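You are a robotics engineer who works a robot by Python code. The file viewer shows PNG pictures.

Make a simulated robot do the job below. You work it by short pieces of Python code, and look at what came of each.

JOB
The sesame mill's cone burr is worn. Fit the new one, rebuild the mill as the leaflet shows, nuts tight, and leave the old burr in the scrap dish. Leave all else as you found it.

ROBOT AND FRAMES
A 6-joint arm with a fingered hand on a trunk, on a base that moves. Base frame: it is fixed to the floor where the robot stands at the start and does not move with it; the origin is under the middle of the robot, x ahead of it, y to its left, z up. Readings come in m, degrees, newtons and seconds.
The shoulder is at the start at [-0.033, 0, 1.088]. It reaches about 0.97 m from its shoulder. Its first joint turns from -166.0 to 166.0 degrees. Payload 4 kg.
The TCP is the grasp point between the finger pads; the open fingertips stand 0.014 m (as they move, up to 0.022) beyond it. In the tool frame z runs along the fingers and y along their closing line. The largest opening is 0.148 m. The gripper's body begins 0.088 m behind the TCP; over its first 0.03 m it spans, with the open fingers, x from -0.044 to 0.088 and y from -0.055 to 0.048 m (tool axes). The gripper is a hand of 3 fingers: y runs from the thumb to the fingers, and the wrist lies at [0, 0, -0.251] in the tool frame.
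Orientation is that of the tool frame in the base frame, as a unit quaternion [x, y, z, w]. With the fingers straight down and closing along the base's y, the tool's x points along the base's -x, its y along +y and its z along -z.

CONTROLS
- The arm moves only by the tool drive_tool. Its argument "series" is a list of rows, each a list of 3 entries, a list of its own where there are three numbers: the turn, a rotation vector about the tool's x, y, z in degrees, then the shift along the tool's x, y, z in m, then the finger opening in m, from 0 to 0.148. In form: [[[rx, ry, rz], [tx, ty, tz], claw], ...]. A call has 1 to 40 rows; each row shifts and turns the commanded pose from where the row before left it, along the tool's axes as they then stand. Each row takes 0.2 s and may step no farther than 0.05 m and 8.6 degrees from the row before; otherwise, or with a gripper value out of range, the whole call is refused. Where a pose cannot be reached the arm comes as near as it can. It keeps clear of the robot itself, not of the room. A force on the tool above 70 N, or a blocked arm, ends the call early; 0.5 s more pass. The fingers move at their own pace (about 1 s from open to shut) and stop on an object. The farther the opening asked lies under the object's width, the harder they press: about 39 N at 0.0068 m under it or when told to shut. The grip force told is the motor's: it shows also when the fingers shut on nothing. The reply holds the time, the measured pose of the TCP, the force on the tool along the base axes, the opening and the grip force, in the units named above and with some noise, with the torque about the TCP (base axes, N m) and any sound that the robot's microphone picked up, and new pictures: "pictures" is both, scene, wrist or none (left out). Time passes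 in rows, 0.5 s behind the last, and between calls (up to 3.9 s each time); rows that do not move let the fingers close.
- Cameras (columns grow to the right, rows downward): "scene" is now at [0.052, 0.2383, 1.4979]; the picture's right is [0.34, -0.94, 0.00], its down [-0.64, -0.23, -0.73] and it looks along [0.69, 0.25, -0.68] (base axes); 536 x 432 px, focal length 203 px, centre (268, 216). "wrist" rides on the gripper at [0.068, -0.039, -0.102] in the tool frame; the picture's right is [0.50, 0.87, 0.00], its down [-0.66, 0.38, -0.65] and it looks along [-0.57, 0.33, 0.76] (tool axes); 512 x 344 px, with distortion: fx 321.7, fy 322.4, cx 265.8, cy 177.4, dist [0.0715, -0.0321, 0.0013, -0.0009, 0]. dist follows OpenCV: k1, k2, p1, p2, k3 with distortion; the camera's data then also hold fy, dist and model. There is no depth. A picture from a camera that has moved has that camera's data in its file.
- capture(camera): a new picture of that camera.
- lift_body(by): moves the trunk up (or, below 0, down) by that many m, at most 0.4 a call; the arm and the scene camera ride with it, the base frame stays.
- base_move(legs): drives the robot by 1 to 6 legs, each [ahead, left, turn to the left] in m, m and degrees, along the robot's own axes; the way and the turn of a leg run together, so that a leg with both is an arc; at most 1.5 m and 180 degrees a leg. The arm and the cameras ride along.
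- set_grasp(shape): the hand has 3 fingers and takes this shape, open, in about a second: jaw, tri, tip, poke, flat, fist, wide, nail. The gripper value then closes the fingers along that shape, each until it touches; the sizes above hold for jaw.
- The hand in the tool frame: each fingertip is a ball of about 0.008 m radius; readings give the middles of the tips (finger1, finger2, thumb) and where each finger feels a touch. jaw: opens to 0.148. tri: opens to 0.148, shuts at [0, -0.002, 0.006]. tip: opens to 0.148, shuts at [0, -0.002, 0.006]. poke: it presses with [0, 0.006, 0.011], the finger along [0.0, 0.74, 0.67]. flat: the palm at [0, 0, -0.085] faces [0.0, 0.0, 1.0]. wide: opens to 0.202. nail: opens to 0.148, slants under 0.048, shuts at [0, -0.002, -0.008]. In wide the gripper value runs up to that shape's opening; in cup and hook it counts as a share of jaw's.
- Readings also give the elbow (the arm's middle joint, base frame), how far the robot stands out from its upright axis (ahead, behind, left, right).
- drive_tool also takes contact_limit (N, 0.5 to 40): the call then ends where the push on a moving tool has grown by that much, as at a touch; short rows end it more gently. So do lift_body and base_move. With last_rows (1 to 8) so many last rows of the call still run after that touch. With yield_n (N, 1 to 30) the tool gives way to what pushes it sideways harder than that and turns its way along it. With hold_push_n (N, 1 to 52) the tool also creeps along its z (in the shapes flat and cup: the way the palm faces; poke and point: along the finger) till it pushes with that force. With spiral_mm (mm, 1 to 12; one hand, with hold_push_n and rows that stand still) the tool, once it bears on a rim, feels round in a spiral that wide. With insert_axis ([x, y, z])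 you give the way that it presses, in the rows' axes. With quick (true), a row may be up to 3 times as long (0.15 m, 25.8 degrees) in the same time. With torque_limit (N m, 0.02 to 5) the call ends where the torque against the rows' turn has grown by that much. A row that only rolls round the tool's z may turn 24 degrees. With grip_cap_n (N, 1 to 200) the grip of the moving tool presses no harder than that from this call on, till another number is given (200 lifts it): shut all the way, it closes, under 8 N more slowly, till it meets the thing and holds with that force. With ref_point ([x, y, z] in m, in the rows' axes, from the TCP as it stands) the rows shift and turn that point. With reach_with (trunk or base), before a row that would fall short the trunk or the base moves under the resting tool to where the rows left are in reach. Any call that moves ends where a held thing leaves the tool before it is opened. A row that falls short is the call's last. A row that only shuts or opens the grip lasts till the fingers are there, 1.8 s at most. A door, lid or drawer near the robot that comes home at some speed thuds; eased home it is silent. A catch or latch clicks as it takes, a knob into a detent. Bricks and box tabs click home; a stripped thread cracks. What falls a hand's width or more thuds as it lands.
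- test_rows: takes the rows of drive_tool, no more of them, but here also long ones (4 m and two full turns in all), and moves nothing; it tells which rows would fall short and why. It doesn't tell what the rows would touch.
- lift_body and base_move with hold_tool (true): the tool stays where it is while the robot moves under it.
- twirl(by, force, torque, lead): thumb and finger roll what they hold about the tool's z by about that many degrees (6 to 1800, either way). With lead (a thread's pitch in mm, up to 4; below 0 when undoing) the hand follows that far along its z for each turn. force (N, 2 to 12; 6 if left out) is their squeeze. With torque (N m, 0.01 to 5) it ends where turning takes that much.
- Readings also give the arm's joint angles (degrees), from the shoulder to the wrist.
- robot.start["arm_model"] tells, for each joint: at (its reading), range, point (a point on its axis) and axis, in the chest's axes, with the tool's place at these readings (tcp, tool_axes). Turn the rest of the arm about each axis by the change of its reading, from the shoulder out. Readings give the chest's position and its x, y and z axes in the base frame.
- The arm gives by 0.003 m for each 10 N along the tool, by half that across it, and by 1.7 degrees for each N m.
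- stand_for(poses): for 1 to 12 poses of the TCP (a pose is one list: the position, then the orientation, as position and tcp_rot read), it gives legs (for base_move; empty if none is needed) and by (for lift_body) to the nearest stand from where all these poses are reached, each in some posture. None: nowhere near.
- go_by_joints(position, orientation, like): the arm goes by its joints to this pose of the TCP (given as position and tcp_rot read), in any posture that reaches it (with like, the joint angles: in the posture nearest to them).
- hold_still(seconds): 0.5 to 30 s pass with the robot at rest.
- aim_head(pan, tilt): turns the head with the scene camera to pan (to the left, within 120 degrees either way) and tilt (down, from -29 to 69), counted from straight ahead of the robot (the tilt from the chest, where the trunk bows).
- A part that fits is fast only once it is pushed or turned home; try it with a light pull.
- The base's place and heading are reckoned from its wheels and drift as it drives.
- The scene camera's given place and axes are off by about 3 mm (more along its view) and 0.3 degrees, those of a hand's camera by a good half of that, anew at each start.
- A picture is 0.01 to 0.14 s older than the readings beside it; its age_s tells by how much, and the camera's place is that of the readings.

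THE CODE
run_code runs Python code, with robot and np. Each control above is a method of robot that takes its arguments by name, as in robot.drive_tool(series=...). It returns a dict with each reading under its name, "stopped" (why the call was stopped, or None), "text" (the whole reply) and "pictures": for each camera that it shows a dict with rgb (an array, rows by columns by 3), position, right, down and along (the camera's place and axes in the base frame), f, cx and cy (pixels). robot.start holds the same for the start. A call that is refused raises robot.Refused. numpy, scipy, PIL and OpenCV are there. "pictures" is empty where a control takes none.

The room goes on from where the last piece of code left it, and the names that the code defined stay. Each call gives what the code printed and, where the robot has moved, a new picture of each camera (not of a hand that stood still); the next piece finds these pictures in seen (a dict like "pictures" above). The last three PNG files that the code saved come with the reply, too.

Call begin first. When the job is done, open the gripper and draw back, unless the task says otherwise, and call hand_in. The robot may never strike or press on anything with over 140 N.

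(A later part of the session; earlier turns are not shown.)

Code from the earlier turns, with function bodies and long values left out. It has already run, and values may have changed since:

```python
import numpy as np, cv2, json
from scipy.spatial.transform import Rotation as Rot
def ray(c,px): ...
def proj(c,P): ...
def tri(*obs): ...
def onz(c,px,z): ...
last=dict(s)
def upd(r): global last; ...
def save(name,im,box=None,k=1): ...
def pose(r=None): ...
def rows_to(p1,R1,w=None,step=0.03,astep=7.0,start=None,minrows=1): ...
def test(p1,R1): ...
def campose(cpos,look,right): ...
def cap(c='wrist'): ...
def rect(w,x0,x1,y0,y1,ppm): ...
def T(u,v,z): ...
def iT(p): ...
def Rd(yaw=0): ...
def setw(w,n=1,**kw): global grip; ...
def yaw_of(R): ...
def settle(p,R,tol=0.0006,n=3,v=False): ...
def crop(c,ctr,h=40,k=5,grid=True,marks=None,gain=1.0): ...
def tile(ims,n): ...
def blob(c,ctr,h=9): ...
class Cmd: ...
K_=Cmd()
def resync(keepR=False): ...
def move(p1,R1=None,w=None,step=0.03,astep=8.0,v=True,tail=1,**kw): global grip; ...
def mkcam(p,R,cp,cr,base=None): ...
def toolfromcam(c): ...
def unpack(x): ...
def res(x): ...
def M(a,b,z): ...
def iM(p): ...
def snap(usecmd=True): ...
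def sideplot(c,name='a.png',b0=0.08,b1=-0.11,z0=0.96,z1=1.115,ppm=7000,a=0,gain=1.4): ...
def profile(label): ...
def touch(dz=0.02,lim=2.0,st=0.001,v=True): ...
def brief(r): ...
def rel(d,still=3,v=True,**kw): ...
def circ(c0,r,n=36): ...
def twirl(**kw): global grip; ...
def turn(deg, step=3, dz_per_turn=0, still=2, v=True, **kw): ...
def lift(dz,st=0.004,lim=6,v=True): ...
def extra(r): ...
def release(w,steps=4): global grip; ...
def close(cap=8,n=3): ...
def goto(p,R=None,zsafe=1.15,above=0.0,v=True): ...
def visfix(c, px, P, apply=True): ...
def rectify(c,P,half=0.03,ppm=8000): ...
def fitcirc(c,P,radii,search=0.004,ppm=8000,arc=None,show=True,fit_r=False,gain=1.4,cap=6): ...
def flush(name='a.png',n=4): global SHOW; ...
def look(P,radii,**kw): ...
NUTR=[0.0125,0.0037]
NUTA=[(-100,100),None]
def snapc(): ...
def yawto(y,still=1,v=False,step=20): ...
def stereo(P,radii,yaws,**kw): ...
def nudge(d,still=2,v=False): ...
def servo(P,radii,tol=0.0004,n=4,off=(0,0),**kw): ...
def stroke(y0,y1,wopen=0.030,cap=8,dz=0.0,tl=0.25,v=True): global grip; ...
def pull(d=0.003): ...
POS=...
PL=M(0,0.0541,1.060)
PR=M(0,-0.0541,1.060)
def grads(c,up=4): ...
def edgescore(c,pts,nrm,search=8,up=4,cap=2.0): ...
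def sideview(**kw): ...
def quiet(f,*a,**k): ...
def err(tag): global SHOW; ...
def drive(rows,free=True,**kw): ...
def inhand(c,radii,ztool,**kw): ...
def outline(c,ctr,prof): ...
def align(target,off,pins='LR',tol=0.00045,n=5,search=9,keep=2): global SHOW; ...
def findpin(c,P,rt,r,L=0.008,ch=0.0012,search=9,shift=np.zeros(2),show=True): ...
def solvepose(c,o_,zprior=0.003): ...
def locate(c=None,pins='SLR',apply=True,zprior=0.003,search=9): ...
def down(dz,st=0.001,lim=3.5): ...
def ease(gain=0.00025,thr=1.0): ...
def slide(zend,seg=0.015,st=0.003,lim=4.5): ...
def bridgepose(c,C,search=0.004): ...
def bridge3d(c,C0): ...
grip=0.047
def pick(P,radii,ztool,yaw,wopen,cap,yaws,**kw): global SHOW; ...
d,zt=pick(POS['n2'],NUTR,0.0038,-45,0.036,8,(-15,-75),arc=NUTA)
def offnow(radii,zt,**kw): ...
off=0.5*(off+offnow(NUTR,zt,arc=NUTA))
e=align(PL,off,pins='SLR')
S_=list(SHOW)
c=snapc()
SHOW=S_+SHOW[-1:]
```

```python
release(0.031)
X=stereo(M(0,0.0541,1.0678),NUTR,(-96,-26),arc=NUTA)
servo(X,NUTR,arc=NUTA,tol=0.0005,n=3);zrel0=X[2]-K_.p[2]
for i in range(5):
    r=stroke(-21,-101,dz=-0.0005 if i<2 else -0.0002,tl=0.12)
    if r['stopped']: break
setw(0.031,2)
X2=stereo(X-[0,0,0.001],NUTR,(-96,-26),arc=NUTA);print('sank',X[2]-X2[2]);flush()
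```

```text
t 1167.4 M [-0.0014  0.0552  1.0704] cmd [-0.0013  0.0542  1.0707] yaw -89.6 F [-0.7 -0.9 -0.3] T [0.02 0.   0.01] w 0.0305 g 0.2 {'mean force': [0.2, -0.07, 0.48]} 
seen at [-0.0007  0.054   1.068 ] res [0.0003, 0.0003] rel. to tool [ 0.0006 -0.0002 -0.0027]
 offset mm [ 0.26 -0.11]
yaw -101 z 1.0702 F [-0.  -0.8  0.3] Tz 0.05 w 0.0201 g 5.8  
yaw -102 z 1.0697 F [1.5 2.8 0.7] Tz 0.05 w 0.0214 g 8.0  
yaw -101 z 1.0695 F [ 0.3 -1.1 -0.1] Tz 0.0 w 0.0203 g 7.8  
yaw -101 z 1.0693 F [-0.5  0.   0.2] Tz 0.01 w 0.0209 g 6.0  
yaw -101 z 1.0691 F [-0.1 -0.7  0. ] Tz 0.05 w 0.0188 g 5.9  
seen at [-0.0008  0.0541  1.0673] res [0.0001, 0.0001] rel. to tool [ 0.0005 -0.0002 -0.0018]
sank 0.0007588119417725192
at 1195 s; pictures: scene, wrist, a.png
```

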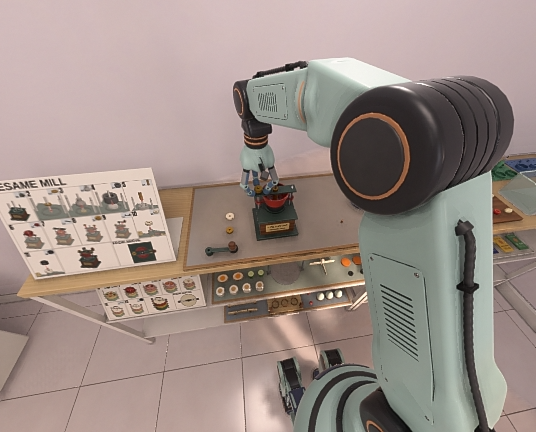

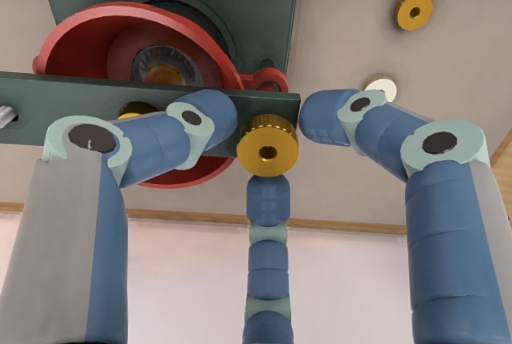

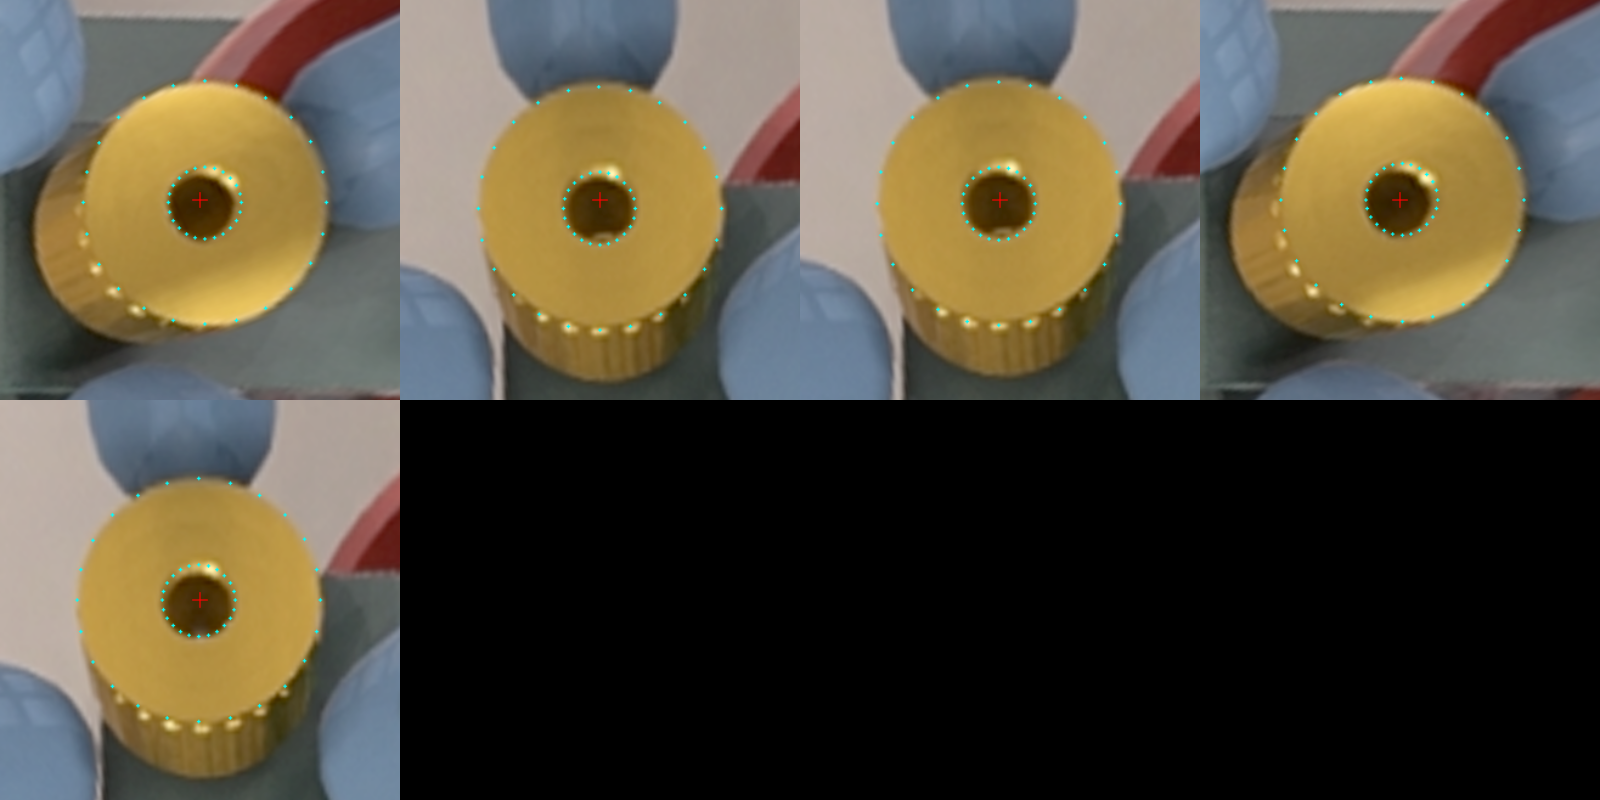

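```python
for i in range(16):
    r=stroke(-21,-101,dz=-0.0001 if K_.p[2]>1.0679 else 0,tl=0.12)
    if r['stopped'] or r['ft_torque'][2]>0.09: break
print(i+6,'strokes')
c=snapc();fitcirc(c,np.array([*K_.p[:2],1.064]),NUTR,arc=NUTA);flush()
```

```text
yaw -101 z 1.0690 F [ 1.1 -0.2  0.2] Tz 0.0 w 0.0209 g 7.3  
yaw -101 z 1.0689 F [ 1.3 -0.3  0. ] Tz 0.02 w 0.0199 g 7.5  
yaw -101 z 1.0688 F [2.8 1.6 0.4] Tz 0.04 w 0.0207 g 7.9  
yaw -101 z 1.0687 F [ 0.2 -0.1 -0.1] Tz 0.02 w 0.0228 g 8.0  
yaw -101 z 1.0686 F [ 0.9 -0.2  0.5] Tz 0.03 w 0.0206 g 7.7  
yaw -101 z 1.0685 F [ 1.9 -1.1  0.1] Tz 0.02 w 0.0202 g 7.9  
yaw -101 z 1.0684 F [1.5 1.  0.3] Tz 0.03 w 0.0207 g 8.2  
yaw -102 z 1.0683 F [0.5 0.3 0.4] Tz 0.04 w 0.0214 g 5.3  
yaw -101 z 1.0682 F [ 1.2  2.5 -0.3] Tz 0.01 w 0.0213 g 7.7  
yaw -101 z 1.0681 F [ 1.5 -0.3  0. ] Tz 0.02 w 0.019 g 6.0  
yaw -101 z 1.0680 F [ 0.6  1.  -0.1] Tz 0.05 w 0.0215 g 5.5  
yaw -101 z 1.0679 F [0.2 1.7 0.1] Tz 0.0 w 0.0204 g 8.2  
yaw -101 z 1.0678 F [0.7 0.2 0.8] Tz -0.01 w 0.0208 g 5.7  
yaw -101 z 1.0678 F [ 1.3  1.1 -0. ] Tz 0.06 w 0.0212 g 7.8  
yaw -68 z 1.0693 F [-0.7  0.2  0.8] Tz 0.09 w 0.0191 g 7.7 stopped in row 7: the torque grew by the amount asked; the commanded pose is now the measured one 
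20 strokes
at 1266 s; pictures: scene, wrist, a.png
```

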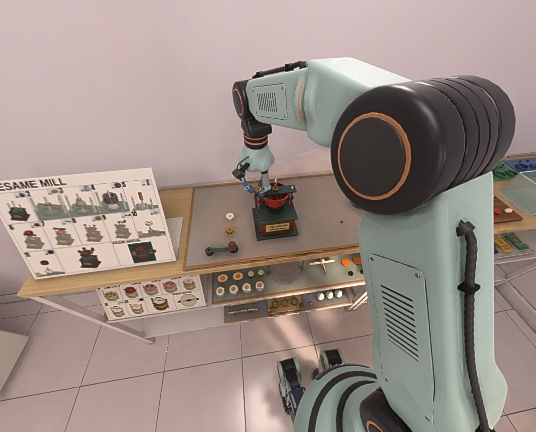

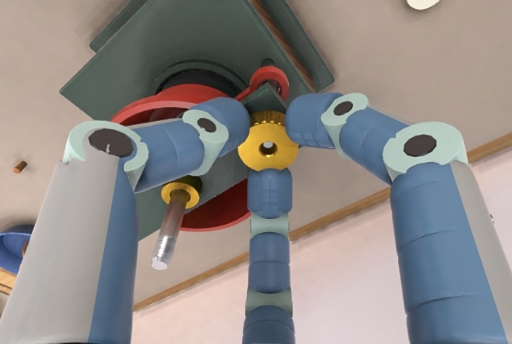

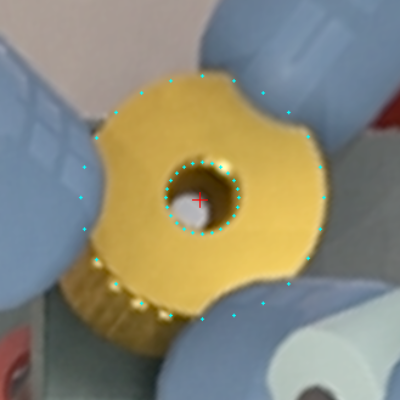

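```python
K_.R=Rd(yaw_of(pose()[1]))
def snug(y0,y1,target=0.16,cap=20,wopen=0.031):
    setw(wopen,1,free=False);yawto(y0);close(cap,4);ims=[];hist=[]
    while yaw_of(K_.R)>y1+3:
        r=turn(-3,still=1,v=False,torque_limit=0.3)
        ts=[r['ft_torque'][2]]+[drive([[[0,0,0],[0,0,0],grip]],free=False)['ft_torque'][2] for _ in range(1)]
        hist.append(np.mean(ts));print('%.0f'%yaw_of(pose()[1]),np.round(ts,2),iT(r['contact_force']).round(1),r['grip_force'],r['stopped'] or '',{k:v for k,v in extra(r).items() if k not in('mean force','touch')} or '')
        if len(hist)%3==1: ims.append(cv2.resize(rectify(snapc(),K_.p-[0,0,0.004],0.02)[0],(330,330)))
        if r['stopped'] or (len(hist)>1 and np.mean(hist[-2:])>=target): break
    ims.append(cv2.resize(rectify(snapc(),K_.p-[0,0,0.004],0.02)[0],(330,330)));save('a.png',tile(ims,5));return hist
setw(0.031,1,free=False)
X=stereo(np.array([*K_.p[:2],1.064]),NUTR,(-96,-26),arc=NUTA);print('nut top under TCP',K_.p[2]-X[2])
if K_.p[2]-X[2]>0.0046: rel([0,0,-(K_.p[2]-X[2]-0.004)],contact_limit=4)
servo(X,NUTR,arc=NUTA,tol=0.0005,n=3);SHOW=[]
h=snug(-24,-100)
```

```text
seen at [-0.0018  0.0537  1.0648] res [0.0002, 0.0002] rel. to tool [ 0.0002 -0.0005 -0.0045]
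nut top under TCP 0.004522867900486727
 offset mm [-0.   -0.48]
t 1271.7 M [-0.0013  0.0545  1.067 ] cmd [-0.002   0.0542  1.0693] yaw -24.6 F [-0.1 -2.1  0.6] T [ 0.01 -0.   -0.01] w 0.0186 g 14.1 {'mean force': [0.08, -0.52, 0.14], 'touch': [[0.0101, 0.0064, 0.0062], [-0.0114, 0.0065, 0.006], [0.0004, -0.0119, 0.0063]]} 
-27 [0.   0.04] [-0.6 -1.6 -0.3] 13.7  
-30 [0.05 0.07] [-1.  -2.6 -3.8] 20.0  
-33 [0.13 0.13] [-0.7 -0.2  0.1] 19.4  
-36 [0.19 0.19] [-2.2 -1.5 -2.2] 19.5
at 1276 s; pictures: scene, wrist, a.png
```

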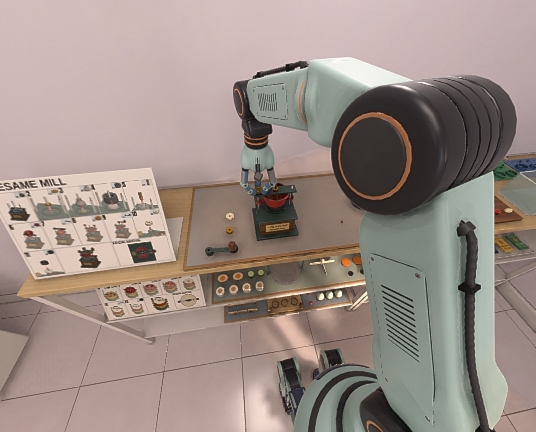

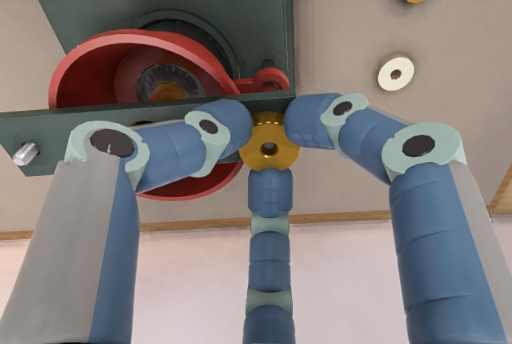

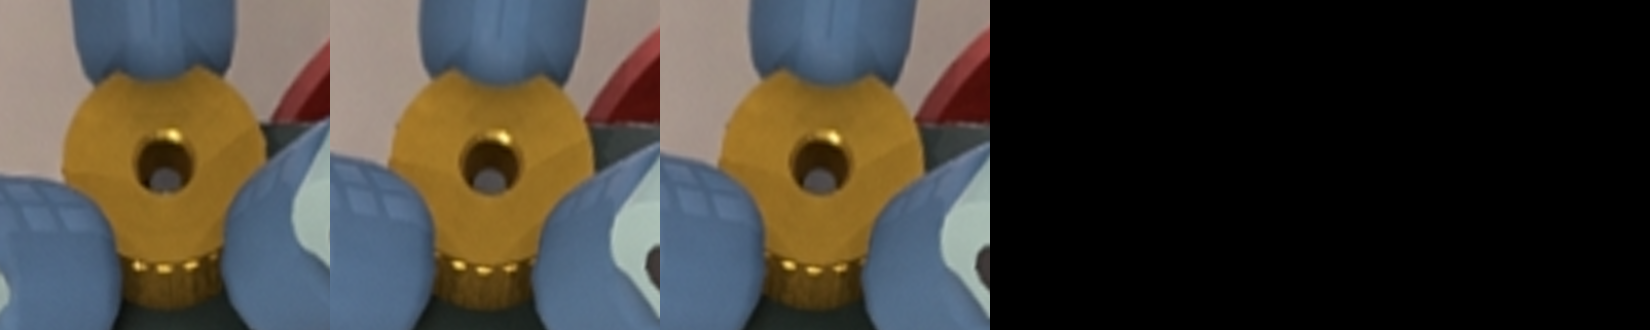

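```python
a=snapc();setw(0.031,2,free=False);brief(last);b=snapc()
save('a.png',np.hstack([cv2.resize(rectify(x,K_.p-[0,0,0.004],0.02)[0],(640,640),interpolation=cv2.INTER_CUBIC) for x in (a,b)]))
```

```text
t 1277.9 M [-0.0013  0.0536  1.0698] cmd [-0.002   0.0542  1.0693] yaw -36.3 F [ 0.6 -0.2  0.2] T [-0.01  0.01 -0.03] w 0.0314 g 0.1 {'mean force': [0.05, -0.27, -1.33]}
at 1278 s; pictures: scene, wrist, a.png
```

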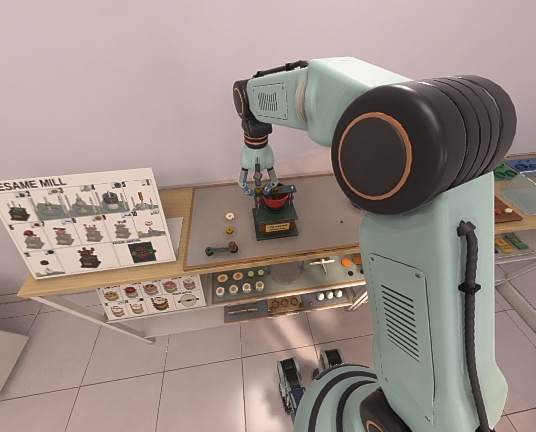

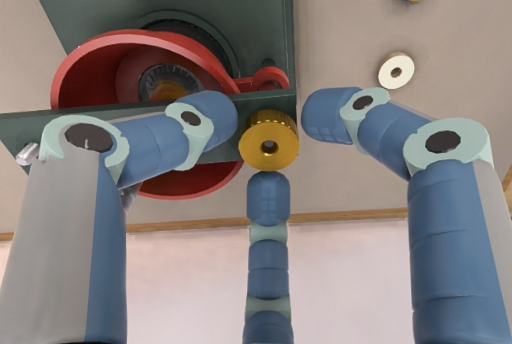

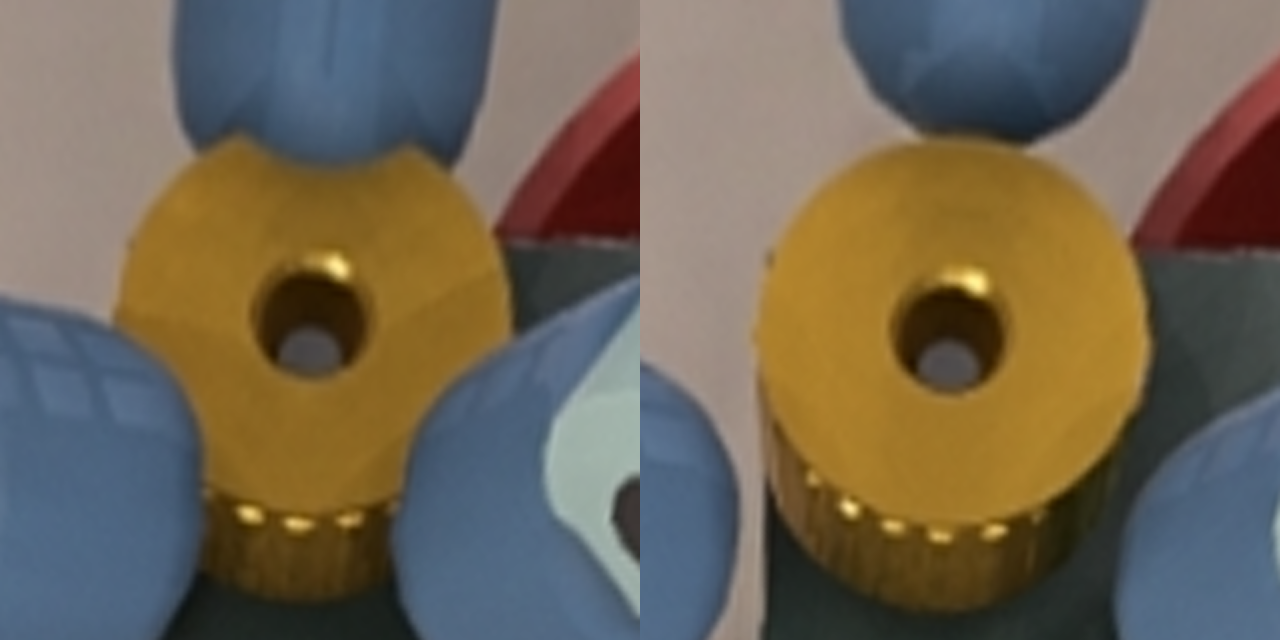

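```python
lift(0.03,st=0.006,v=False)
d,zt=pick(POS['n1'],NUTR,0.0038,-30,0.036,8,(0,-60),arc=NUTA)
move([*K_.p[:2],1.14],v=False);move(PR+[0,0,0.08],Rd(28),tail=2,v=False)
off=offnow(NUTR,zt,arc=NUTA);off0=Rot.from_euler('z',58,degrees=True).apply([d[0],d[1],0]);print(iT(off0));off=0.5*(off+off0);S_=list(SHOW)
move(PR-off+[0,0,0.049],step=0.005,tail=2,v=False)
e=align(PR,off,pins='SLR');SHOW=S_+SHOW;flush(n=3)
```

```text
seen at [-0.0205  0.1656  0.9   ] res [0.0002, 0.0002] rel. to tool [-0.0029 -0.0008 -0.0181]
t 1289.7 M [-0.0197  0.1664  0.9047] cmd [-0.0203  0.1658  0.9039] yaw -30.2 F [ 0.4 -0.5  0.5] T [-0.03  0.01 -0.03] w 0.0363 g 0.1 {'mean force': [-0.08, -0.23, -0.23]} 
 offset mm [1.11 0.24]
 offset mm [1.25 1.38]
 offset mm [-1.19  0.  ]
 offset mm [-0.06 -1.19]
top is 0.004 under the TCP
t 1293.6 M [-0.0188  0.1675  0.9036] cmd [-0.0194  0.1672  0.9039] yaw -30.2 F [ 0.3 -0.1 -0.5] T [ 0.01 -0.01 -0.01] w 0.0213 g 8.2 {'mean force': [0.2, 0.09, 0.25], 'touch': [[0.0095, 0.0067, 0.0059], [-0.0106, 0.0059, 0.0068], [-0.0002, -0.0129, 0.0058]]} 
t 1295.2 M [-0.0194  0.1674  0.9235] cmd [-0.0194  0.1672  0.9239] yaw -30.2 F [ 0.4  0.1 -2. ] T [ 0.01  0.01 -0.06] w 0.0213 g 8.1 {'mean force': [0.02, 0.07, -0.5], 'touch': [[0.0082, 0.0054, 0.0067], [-0.0113, 0.007, 0.0063], [0.0001, -0.0125, 0.0049]]} 
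in hand (u,v) mm [-0.   -1.44]
in hand (u,v) mm [ 0.94 -0.69]
[ 0.0012 -0.0008  0.    ]
 hand at [ 0.0009 -0.0535  1.1098] off mm [ 1.9 -0.1  0.9] yaw 0.13 [('R', 2.0), ('S', 1.7), ('L', 0.4)] res 0.6 
  part off the pin mm [ 1.97 -0.18]
 hand at [-0.0006 -0.0532  1.1105] off mm [1.9 0.  1.7] yaw 0.22 [('S', 1.7), ('L', 0.4), ('R', 2.0)] res 0.5 
  part off the pin mm [0.46 0.15]
 hand at [-0.0019 -0.0539  1.11  ] off mm [ 1.  -0.4  1.1] yaw -0.36 [('S', 1.7), ('L', 0.4), ('R', 1.9)] res 0.4 
  part off the pin mm [-0.86 -0.46]
 hand at [-0.0014 -0.0526  1.1096] off mm [0.9 0.4 0.7] yaw -0.35 [('S', 1.7), ('L', 0.4), ('R', 2.1)] res 0.6 
  part off the pin mm [-0.3   0.75]
 hand at [-0.0016 -0.0538  1.1106] off mm [ 0.4 -0.1  1.7] yaw -0.31 [('S', 1.7), ('L', 0.4), ('R', 2.2)] res 0.4 
  part off the pin mm [-0.55 -0.37]
at 1304 s; pictures: scene, wrist, a.png
```

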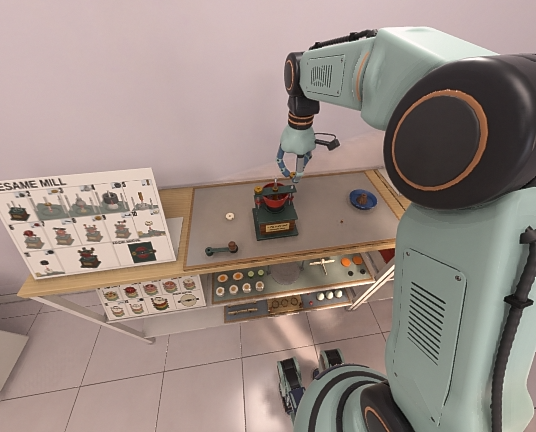

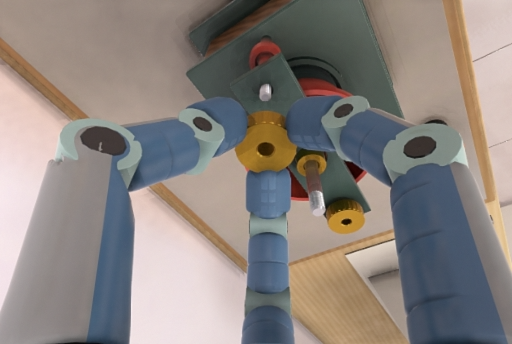

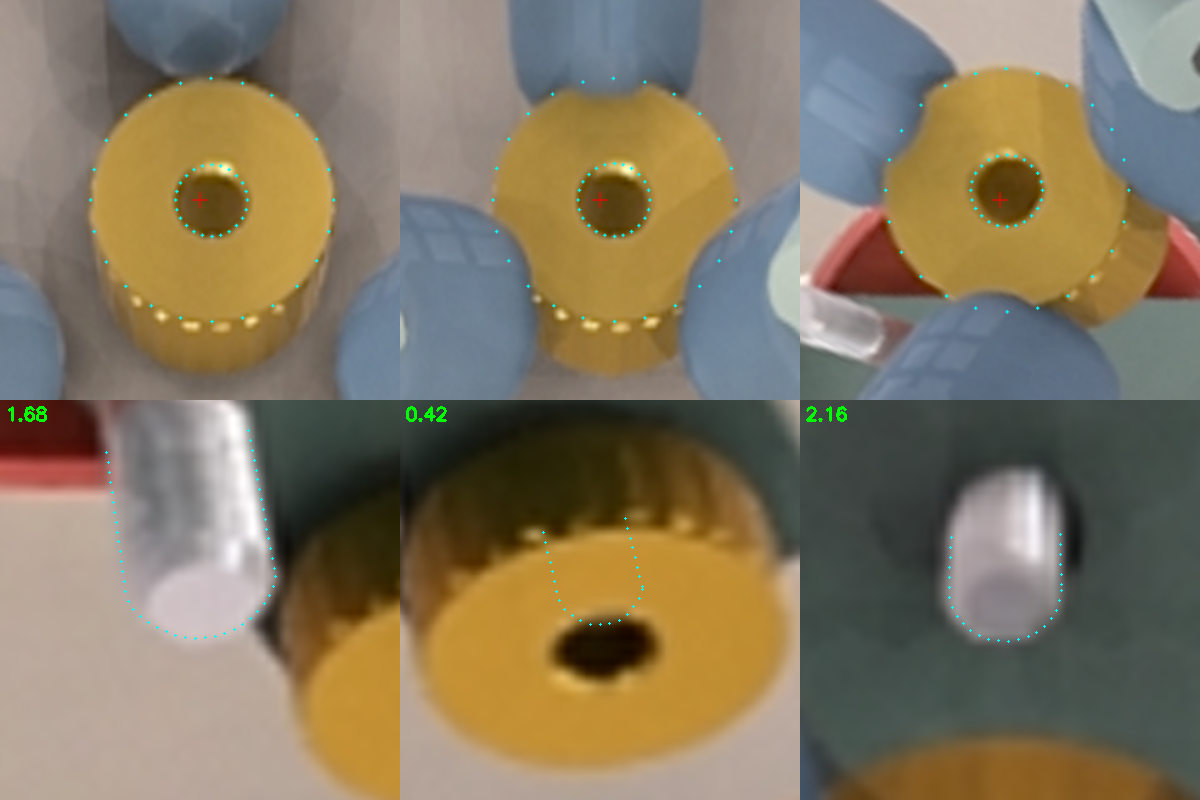

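```python
e=align(PR,off,pins='SR',tol=0.0006,n=4);SHOW=[]
if np.linalg.norm(e)<0.0009:
    move([*K_.p[:2],1.081],step=0.003,tail=1,v=False)
    st=down(0.013,st=0.001,lim=3)
```

```text
hand at [-0.0016 -0.0539  1.1107] off mm [ 0.1 -0.1  0.1] yaw 0.08 [('R', 2.1), ('S', 1.7)] res 0.0 
  part off the pin mm [-0.49 -0.48]
 hand at [-0.0013 -0.0531  1.1104] off mm [-0.   0.3 -0.2] yaw 0.11 [('R', 2.1), ('S', 1.7)] res 0.1 
  part off the pin mm [-0.18  0.27]
t 1310.8 M [-0.0016 -0.0537  1.0719] cmd [-0.0012 -0.0531  1.0719] yaw 27.8 F [ 2.1 -0.8  0.5] T [ 0.   -0.02  0.05] w 0.0227 g 8.2 {'mean force': [1.52, 0.28, 0.97], 'touch': [[0.0087, 0.0063, 0.006], [-0.011, 0.0063, 0.0062], [0.0003, -0.0134, 0.0051]]} 
   STOPPED: stopped in row 12: the force on the tool changed by as much as was ask {}
at 1311 s; pictures: scene, wrist
```

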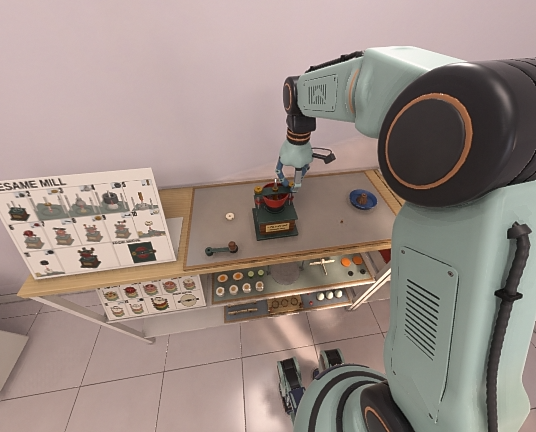

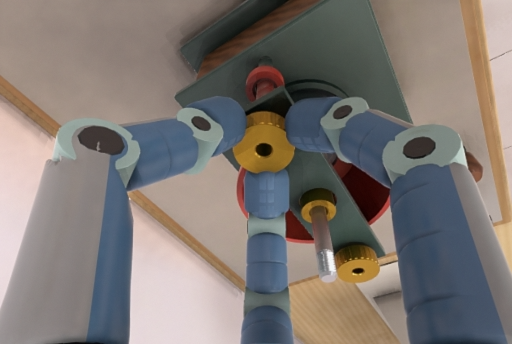

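```python
release(0.031)
X=stereo(M(0,-0.0541,1.068),NUTR,(-36,34),arc=NUTA)
servo(X,NUTR,arc=NUTA,tol=0.0005,n=3)
for i in range(10):
    r=stroke(39,-41,dz=-0.0005 if i<2 else -0.0002,tl=0.12)
    if r['stopped']: break
setw(0.031,2)
X2=stereo(X-[0,0,0.002],NUTR,(-36,34),arc=NUTA);print('sank',X[2]-X2[2]);flush()
```

```text
t 1312.4 M [-0.0032 -0.0531  1.072 ] cmd [-0.0012 -0.0531  1.0719] yaw 27.8 F [-0.   0.3 -0.1] T [-0.    0.03 -0.01] w 0.0312 g 0.0 {'mean force': [0.67, 0.11, 0.29]} 
seen at [-0.     -0.0544  1.0673] res [0.0003, 0.0003] rel. to tool [ 0.0012 -0.0013 -0.0046]
 offset mm [ 0.97 -1.45]
 offset mm [1.   0.44]
 offset mm [0.19 1.31]
yaw -41 z 1.0714 F [ 0.2  0.2 -0.1] Tz 0.03 w 0.0219 g 6.8  
yaw -41 z 1.0709 F [ 2.4 -1.   2.1] Tz 0.03 w 0.0212 g 7.9  
yaw -41 z 1.0707 F [ 0.5 -0.2  0. ] Tz 0.01 w 0.0194 g 5.8  
yaw -41 z 1.0705 F [-0.6 -0.2 -0.2] Tz 0.04 w 0.0202 g 6.1  
yaw -41 z 1.0703 F [ 0.4 -2.5  0.2] Tz 0.05 w 0.0197 g 8.4  
yaw -41 z 1.0701 F [-0.1  0.9 -0.3] Tz -0.03 w 0.0194 g 5.8  
yaw -41 z 1.0699 F [-2.5 -1.4  0.3] Tz 0.0 w 0.0207 g 7.4  
yaw -41 z 1.0697 F [-0.3 -1.8  0.1] Tz 0.02 w 0.0194 g 7.5  
yaw -41 z 1.0695 F [-0.8 -1.4 -0. ] Tz 0.02 w 0.0191 g 8.0  
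yaw -41 z 1.0693 F [-0.4 -1.2  0.1] Tz 0.02 w 0.0207 g 7.6  
seen at [-0.0007 -0.0543  1.0642] res [0.0004, 0.0004] rel. to tool [-0.0011 -0.0003 -0.0051]
sank 0.0031280652683687293
at 1372 s; pictures: scene, wrist, a.png
```

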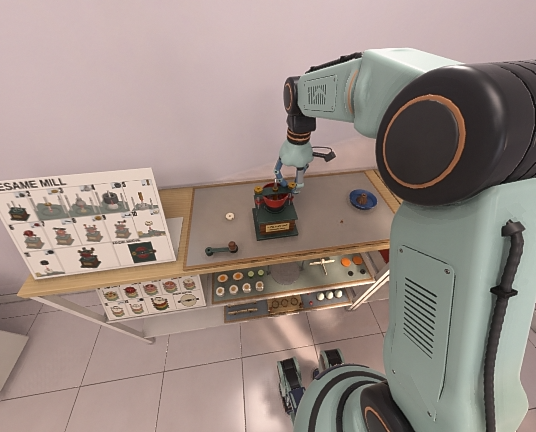

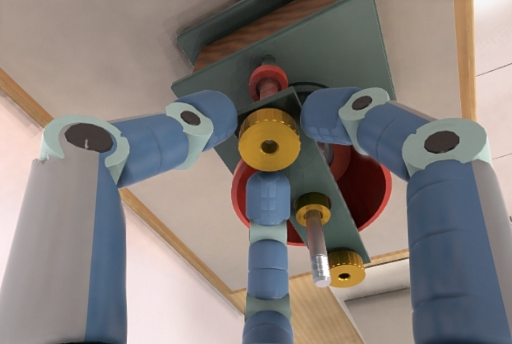

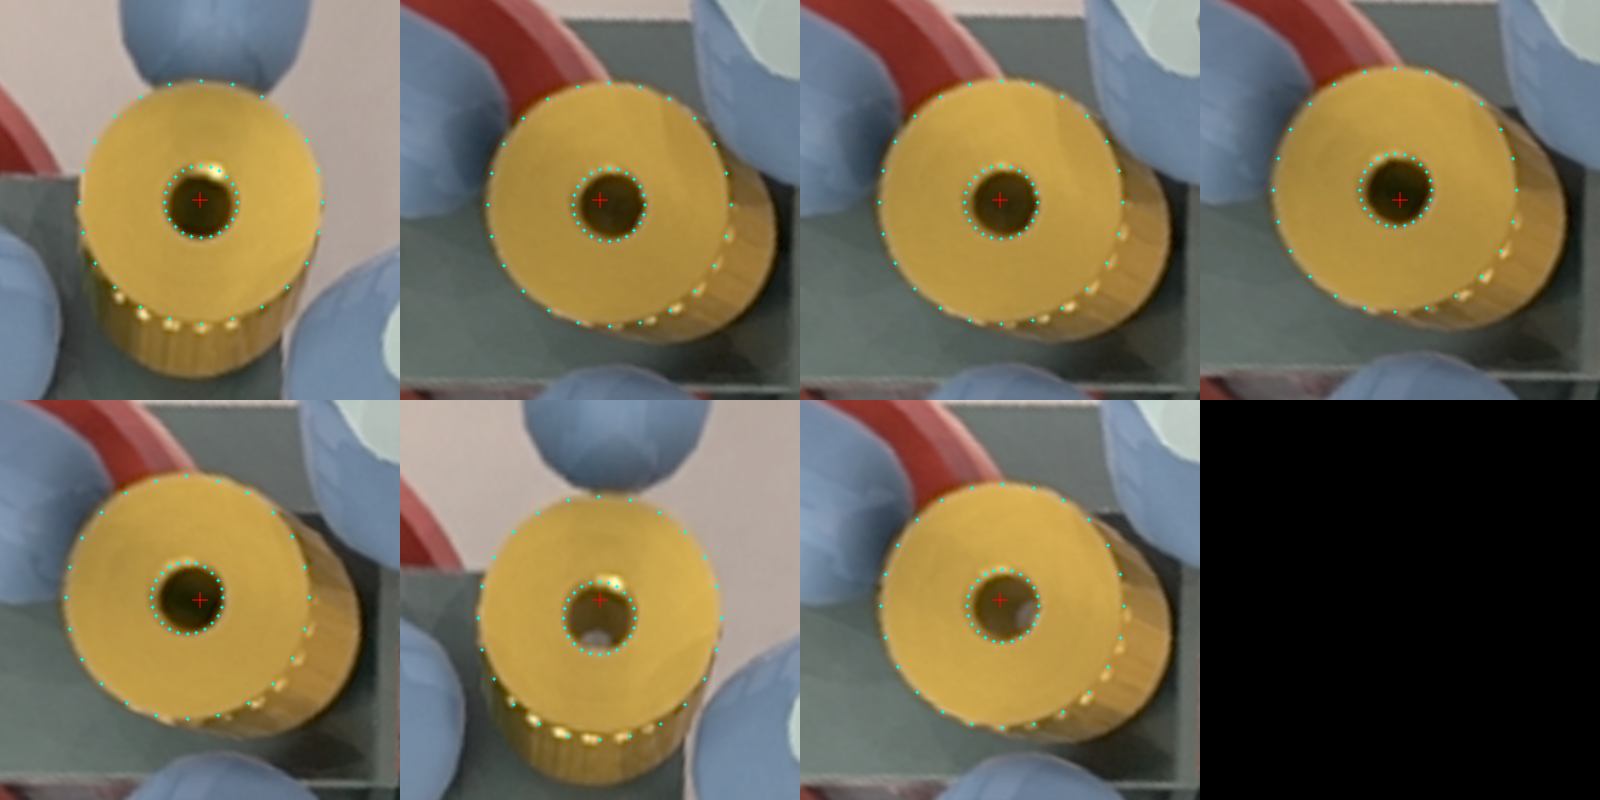

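```python
rel([-0.0007,-0.0002,-0.0012],v=False)
for i in range(13):
    r=stroke(39,-41,dz=-0.00015 if i<9 else 0,tl=0.12)
    if r['stopped'] or r['ft_torque'][2]>0.09: break
print(i+11,'strokes')
K_.R=Rd(yaw_of(pose()[1]))
setw(0.031,1,free=False)
X=stereo(np.array([*K_.p[:2],1.0638]),NUTR,(-36,34),arc=NUTA);print('nut top under TCP',K_.p[2]-X[2]);flush()
```

```text
yaw -41 z 1.0680 F [ 0.9 -0.1  0.1] Tz 0.0 w 0.0203 g 5.6  
yaw -41 z 1.0678 F [ 0.4 -0.4  0.1] Tz 0.03 w 0.0215 g 5.6  
yaw -41 z 1.0677 F [-1.4  0.4  0.1] Tz 0.03 w 0.0218 g 7.6  
yaw -41 z 1.0675 F [-0.2  0.1  0.1] Tz 0.02 w 0.022 g 8.1  
yaw -41 z 1.0674 F [ 2.1 -0.3  0.5] Tz -0.02 w 0.0212 g 7.7  
yaw -41 z 1.0672 F [-1.9  0.4  0.2] Tz 0.02 w 0.0202 g 8.0  
yaw -41 z 1.0671 F [-1.2 -0.   0.1] Tz -0.01 w 0.0205 g 5.9  
yaw -41 z 1.0669 F [-0.9  0.3 -0.1] Tz 0.01 w 0.0192 g 5.8  
yaw -41 z 1.0668 F [-0.8 -1.7 -0.2] Tz 0.12 w 0.0205 g 8.2  
19 strokes
seen at [ 0.0001 -0.0536  1.0601] res [0.0, 0.0] rel. to tool [ 0.0004  0.0006 -0.0066]
nut top under TCP 0.006626555089857655
at 1422 s; pictures: scene, wrist, a.png
```

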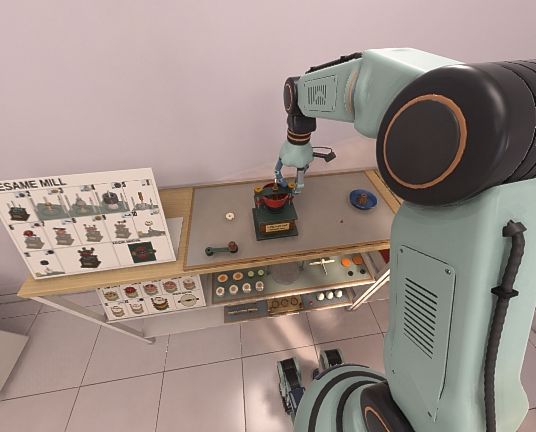

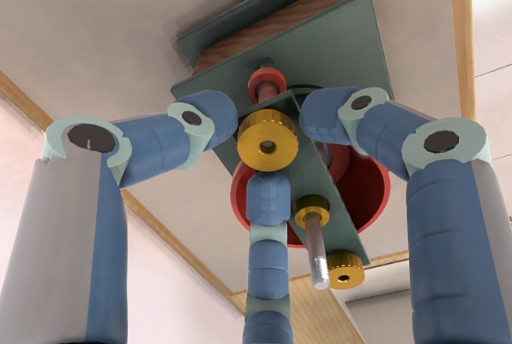

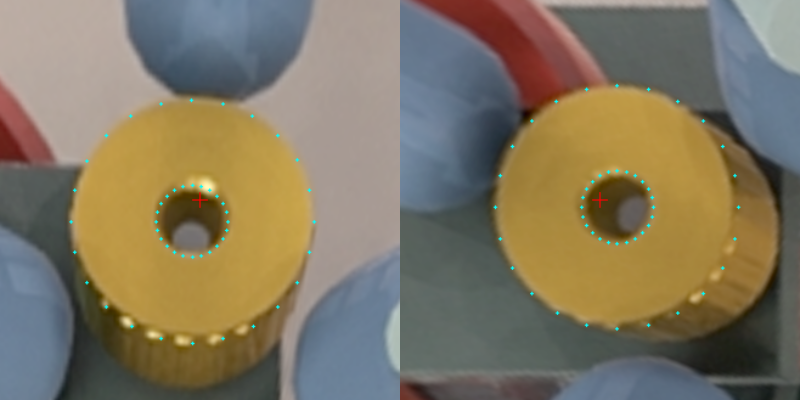

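```python
print(last['position']);K_.p[2]+=0.003
rel([0.0003,0.0004,-0.0018],contact_limit=4)
h=snug(36,-40)
setw(0.031,2,free=False);brief(last)
```

```text
[0.5634, 0.3723, 1.0686]
t 1422.7 M [-0.0005 -0.053   1.0682] cmd [ 0.     -0.0537  1.068 ] yaw 34.0 F [-0.5  0.5 -0.2] T [-0.05  0.02 -0.01] w 0.0302 g 0.0 {'mean force': [0.17, 0.13, 0.0]} 
t 1425.1 M [-0.0004 -0.0534  1.068 ] cmd [ 0.     -0.0537  1.068 ] yaw 35.9 F [-0.  -1.5  0.1] T [-0.03 -0.   -0.05] w 0.0202 g 14.2 {'mean force': [0.03, -0.63, 0.17], 'touch': [[0.0093, 0.0064, 0.0059], [-0.0114, 0.0052, 0.0058], [-0.001, -0.0131, 0.0059]]} 
33 [0.07 0.06] [-1.  -0.2 -2. ] 20.0  
30 [0.09 0.1 ] [-1.3 -0.1 -0.8] 19.4  
27 [0.1 0.1] [-0.6 -0.2 -0.1] 20.0  
24 [0.07 0.1 ] [-0.  -2.3  0.6] 20.0  
21 [0.11 0.07] [ 1.8 -1.4 -0.5] 20.2  
18 [0.06 0.05] [ 2.6 -1.8  0.6] 20.1  
15 [0.14 0.09] [ 5.2 -2.4 -0.4] 20.0  
12 [0.15 0.08] [ 4.4 -1.5 -0.5] 20.2  
9 [0.14 0.16] [ 1.8 -2.8  0.6] 19.8  
6 [0.17 0.14] [ 1.3 -2.5 -0.4] 20.6  
3 [-0.01 -0.06] [ 8.7  0.5 -0.1] 19.6  
0 [0.06 0.05] [ 8.1 -1.4  0.6] 19.9  
-3 [0.12 0.13] [ 8.8 -0.7  0.4] 19.9  
-6 [0.14 0.15] [ 7.6  0.7 -0.4] 19.5  
-8 [0.17 0.17] [ 8.1 -2.   0.2] 20.1  
-12 [0.16 0.17] [ 8.6 -2.3  1.5] 19.6  
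t 1449.2 M [ 0.0029 -0.0535  1.0673] cmd [ 0.     -0.0537  1.068 ] yaw -12.0 F [1.  0.5 0.3] T [ 0.01 -0.03 -0.02] w 0.0299 g 0.0 {'mean force': [0.91, 0.26, 0.36]}
at 1449 s; pictures: scene, wrist, a.png
```

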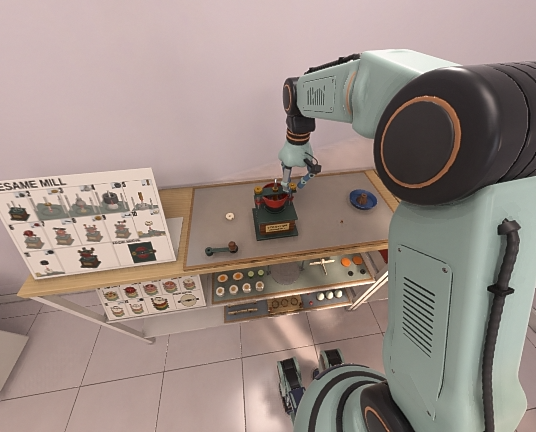

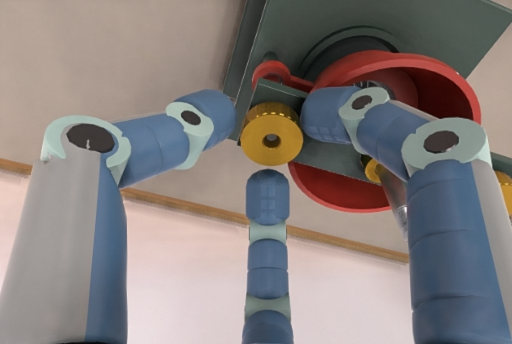

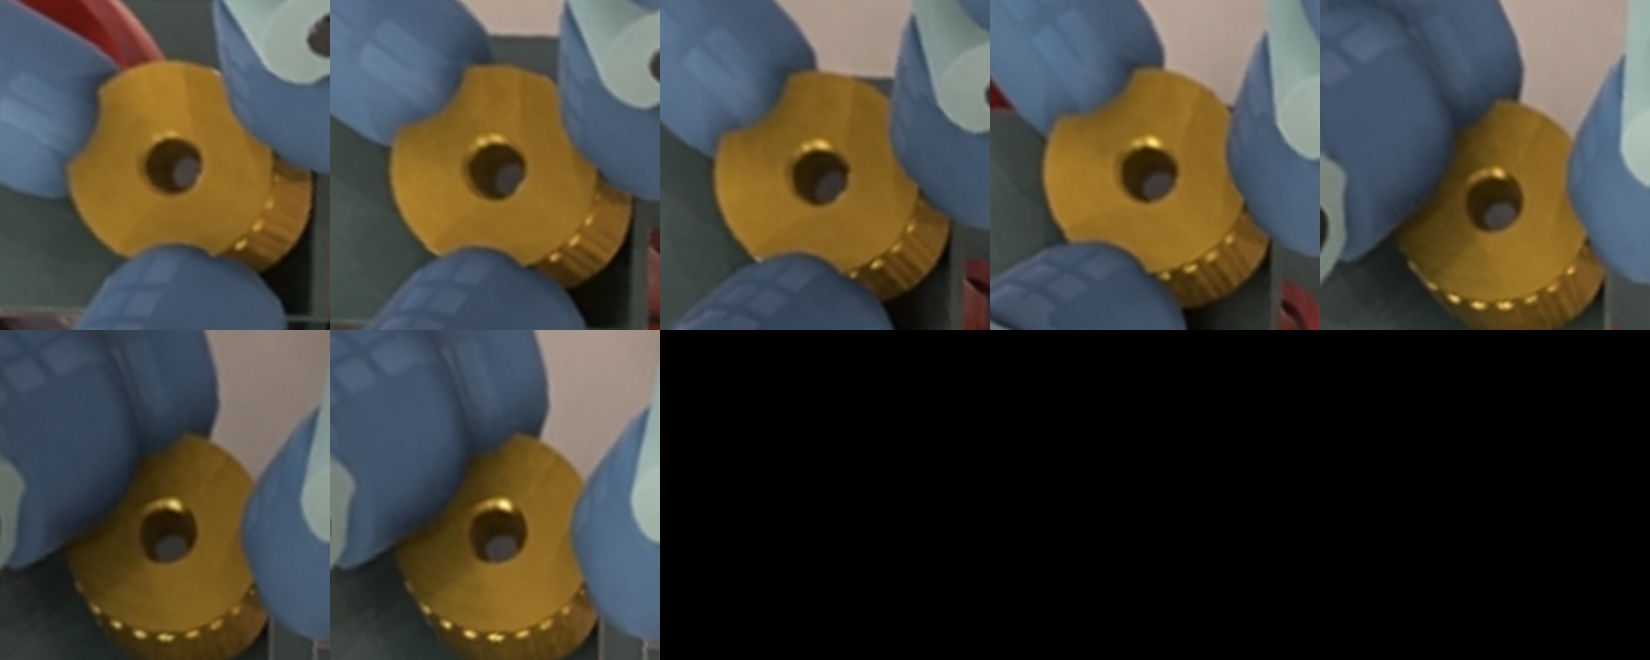

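```python
setw(0.034,1,free=False)
X=stereo(np.array([*K_.p[:2],1.0638]),NUTR,(-36,34),arc=NUTA);print('nut top under TCP',K_.p[2]-X[2])
dz=K_.p[2]-X[2]-0.0035
if dz>0.0004: rel([0,0,-dz],contact_limit=3.5)
servo(X,NUTR,arc=NUTA,tol=0.0005,n=4)
X=stereo(np.array([*K_.p[:2],X[2]]),NUTR,(-36,34),arc=NUTA);print('nut top under TCP',K_.p[2]-X[2]);brief(last);flush()
```

```text
seen at [-0.003  -0.0536  1.0662] res [0.0001, 0.0001] rel. to tool [-0.003   0.0002 -0.0017]
nut top under TCP 0.0017121456225568377
 offset mm [-3.1  -0.03]
 offset mm [-3.62  0.13]
 offset mm [-3.37  0.5 ]
 offset mm [-3.5   0.12]
seen at [-0.0031 -0.0543  1.0643] res [0.0004, 0.0004] rel. to tool [ 0.0055 -0.0011 -0.0037]
nut top under TCP 0.0036772800676831974
t 1458.0 M [-0.0091 -0.0524  1.067 ] cmd [-0.0086 -0.0533  1.068 ] yaw 34.1 F [-0.2 -0.4  0.2] T [0.03 0.01 0.02] w 0.033 g 0.1
at 1458 s; pictures: scene, wrist, a.png
```

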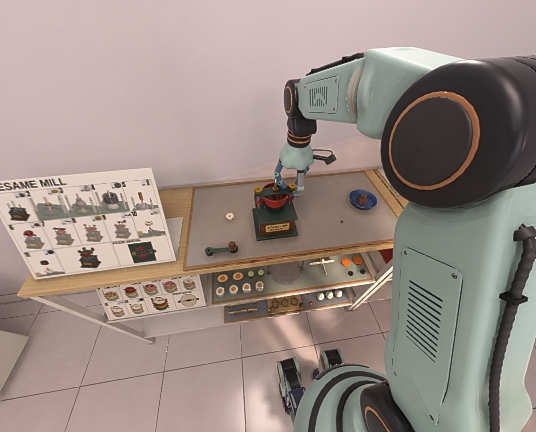

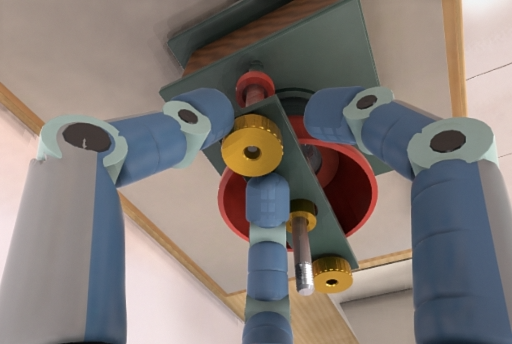

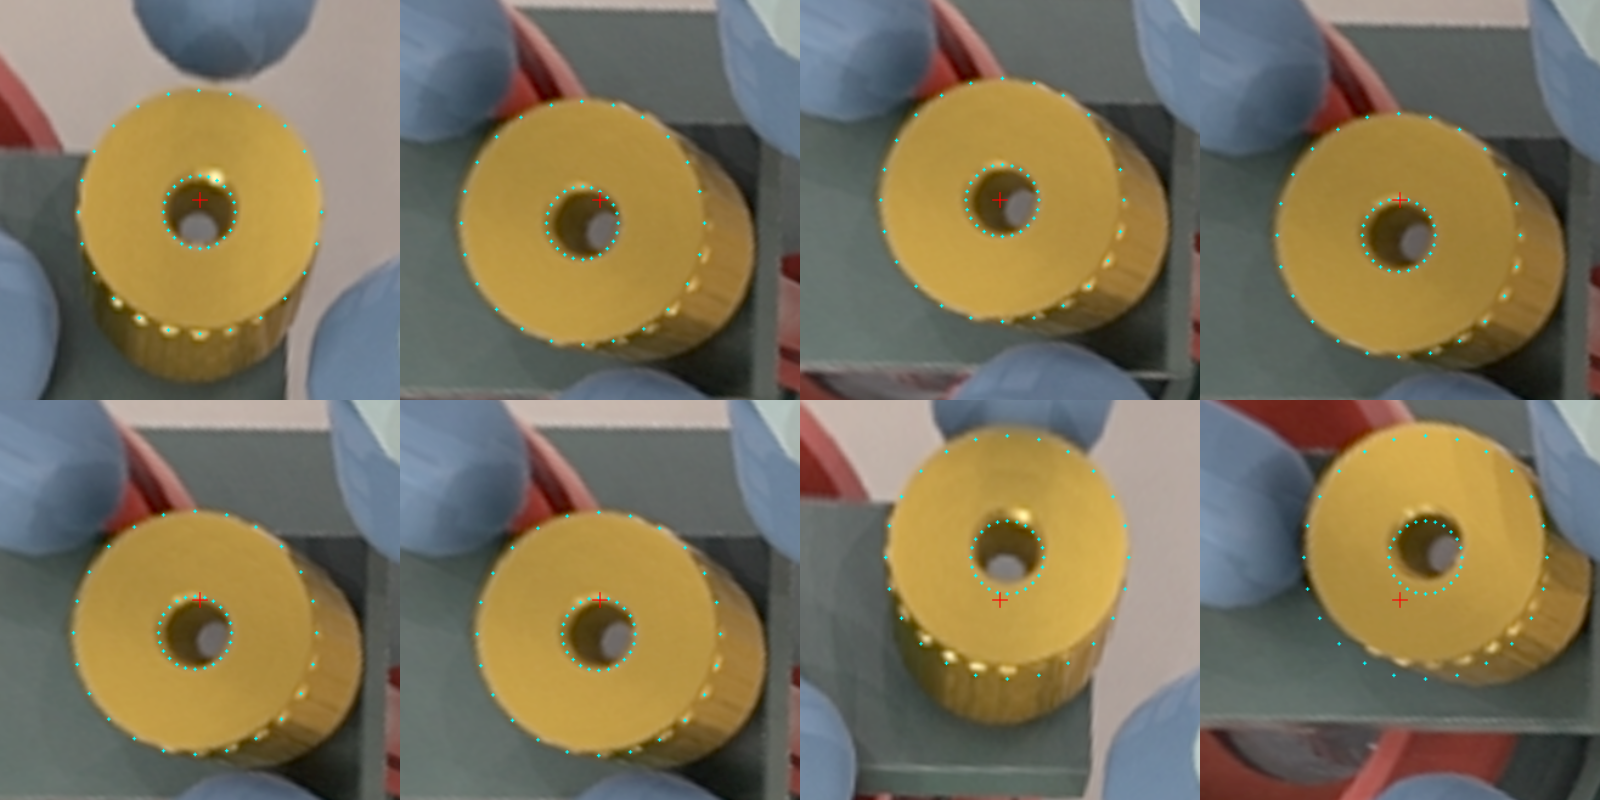

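```python
print(last['text'])
P=M(-0.003,-0.0541,1.0638)
for d in (0.003,0.002,0.001):
    rel([d,0,0],still=2);c=snapc();X=fitcirc(c,P,NUTR,arc=NUTA,search=0.008);print('   nut',iM(X),'rel',iT(X-K_.p))
flush()
```

```text
clock: 1458.0
position: [0.5547, 0.371, 1.067]
tcp_rot: [-0.437, 0.9, 0.003, 0.0]
contact_force: [-0.1, -0.4, 0.2]
ft_torque: [0.02, 0.02, 0.02]
gripper_width: 0.033
grip_force: 0.1
shape: tip
fingertips: [[0.0225, 0.0132, 0.006], [-0.0227, 0.0117, 0.0064], [-0.0006, -0.0256, 0.006]]
joint angles: [-4.5, 17.5, 0.0, 84.2, -0.4, 69.1, -119.1]
elbow: [0.2454, 0.2389, 1.4057]
joints allow a turn about the tool's z of: [290.0, -50.0]
trunk travel left (down, up): [-0.241, 0.076]
robot x, y, heading: [0.0882, 0.1708, 18.1]
stands out: [0.554, 0.297, 0.346, 0.26]
chest position: [0.0291, 0.1576, 1.0941]
chest axes: [[0.9387, 0.3052, -0.1601], [-0.3092, 0.951, 0.0], [0.1523, 0.0495, 0.9871]]
head pan, tilt: [-10.0, 49.9]
t 1458.7 M [-0.007  -0.0521  1.0675] cmd [-0.0056 -0.0533  1.068 ] yaw 33.9 F [0.6 0.3 0. ] T [-0.02  0.02 -0.02] w 0.0333 g 0.0 {'mean force': [0.07, -0.19, 0.6]} 
   nut [-0.0012 -0.054   1.0638] rel [ 0.0044 -0.0007 -0.0042]
t 1459.4 M [-0.0049 -0.0529  1.0663] cmd [-0.0036 -0.0533  1.068 ] yaw 33.9 F [-0.1  0.3  1.5] T [-0.    0.02 -0.01] w 0.0333 g 0.0 {'mean force': [-0.52, -0.02, -0.29]} 
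   nut [-0.0014 -0.0537  1.0638] rel [ 0.0022 -0.0005 -0.0042]
t 1460.1 M [-0.0022 -0.0533  1.0675] cmd [-0.0026 -0.0533  1.068 ] yaw 33.9 F [-0.8  0.4 -0.2] T [ 0.    0.01 -0.01] w 0.0333 g 0.0 {'mean force': [-0.14, -0.12, -0.47]} 
   nut [-0.0015 -0.0535  1.0638] rel [ 0.001  -0.0003 -0.0042]
at 1460 s; pictures: scene, wrist, a.png
```

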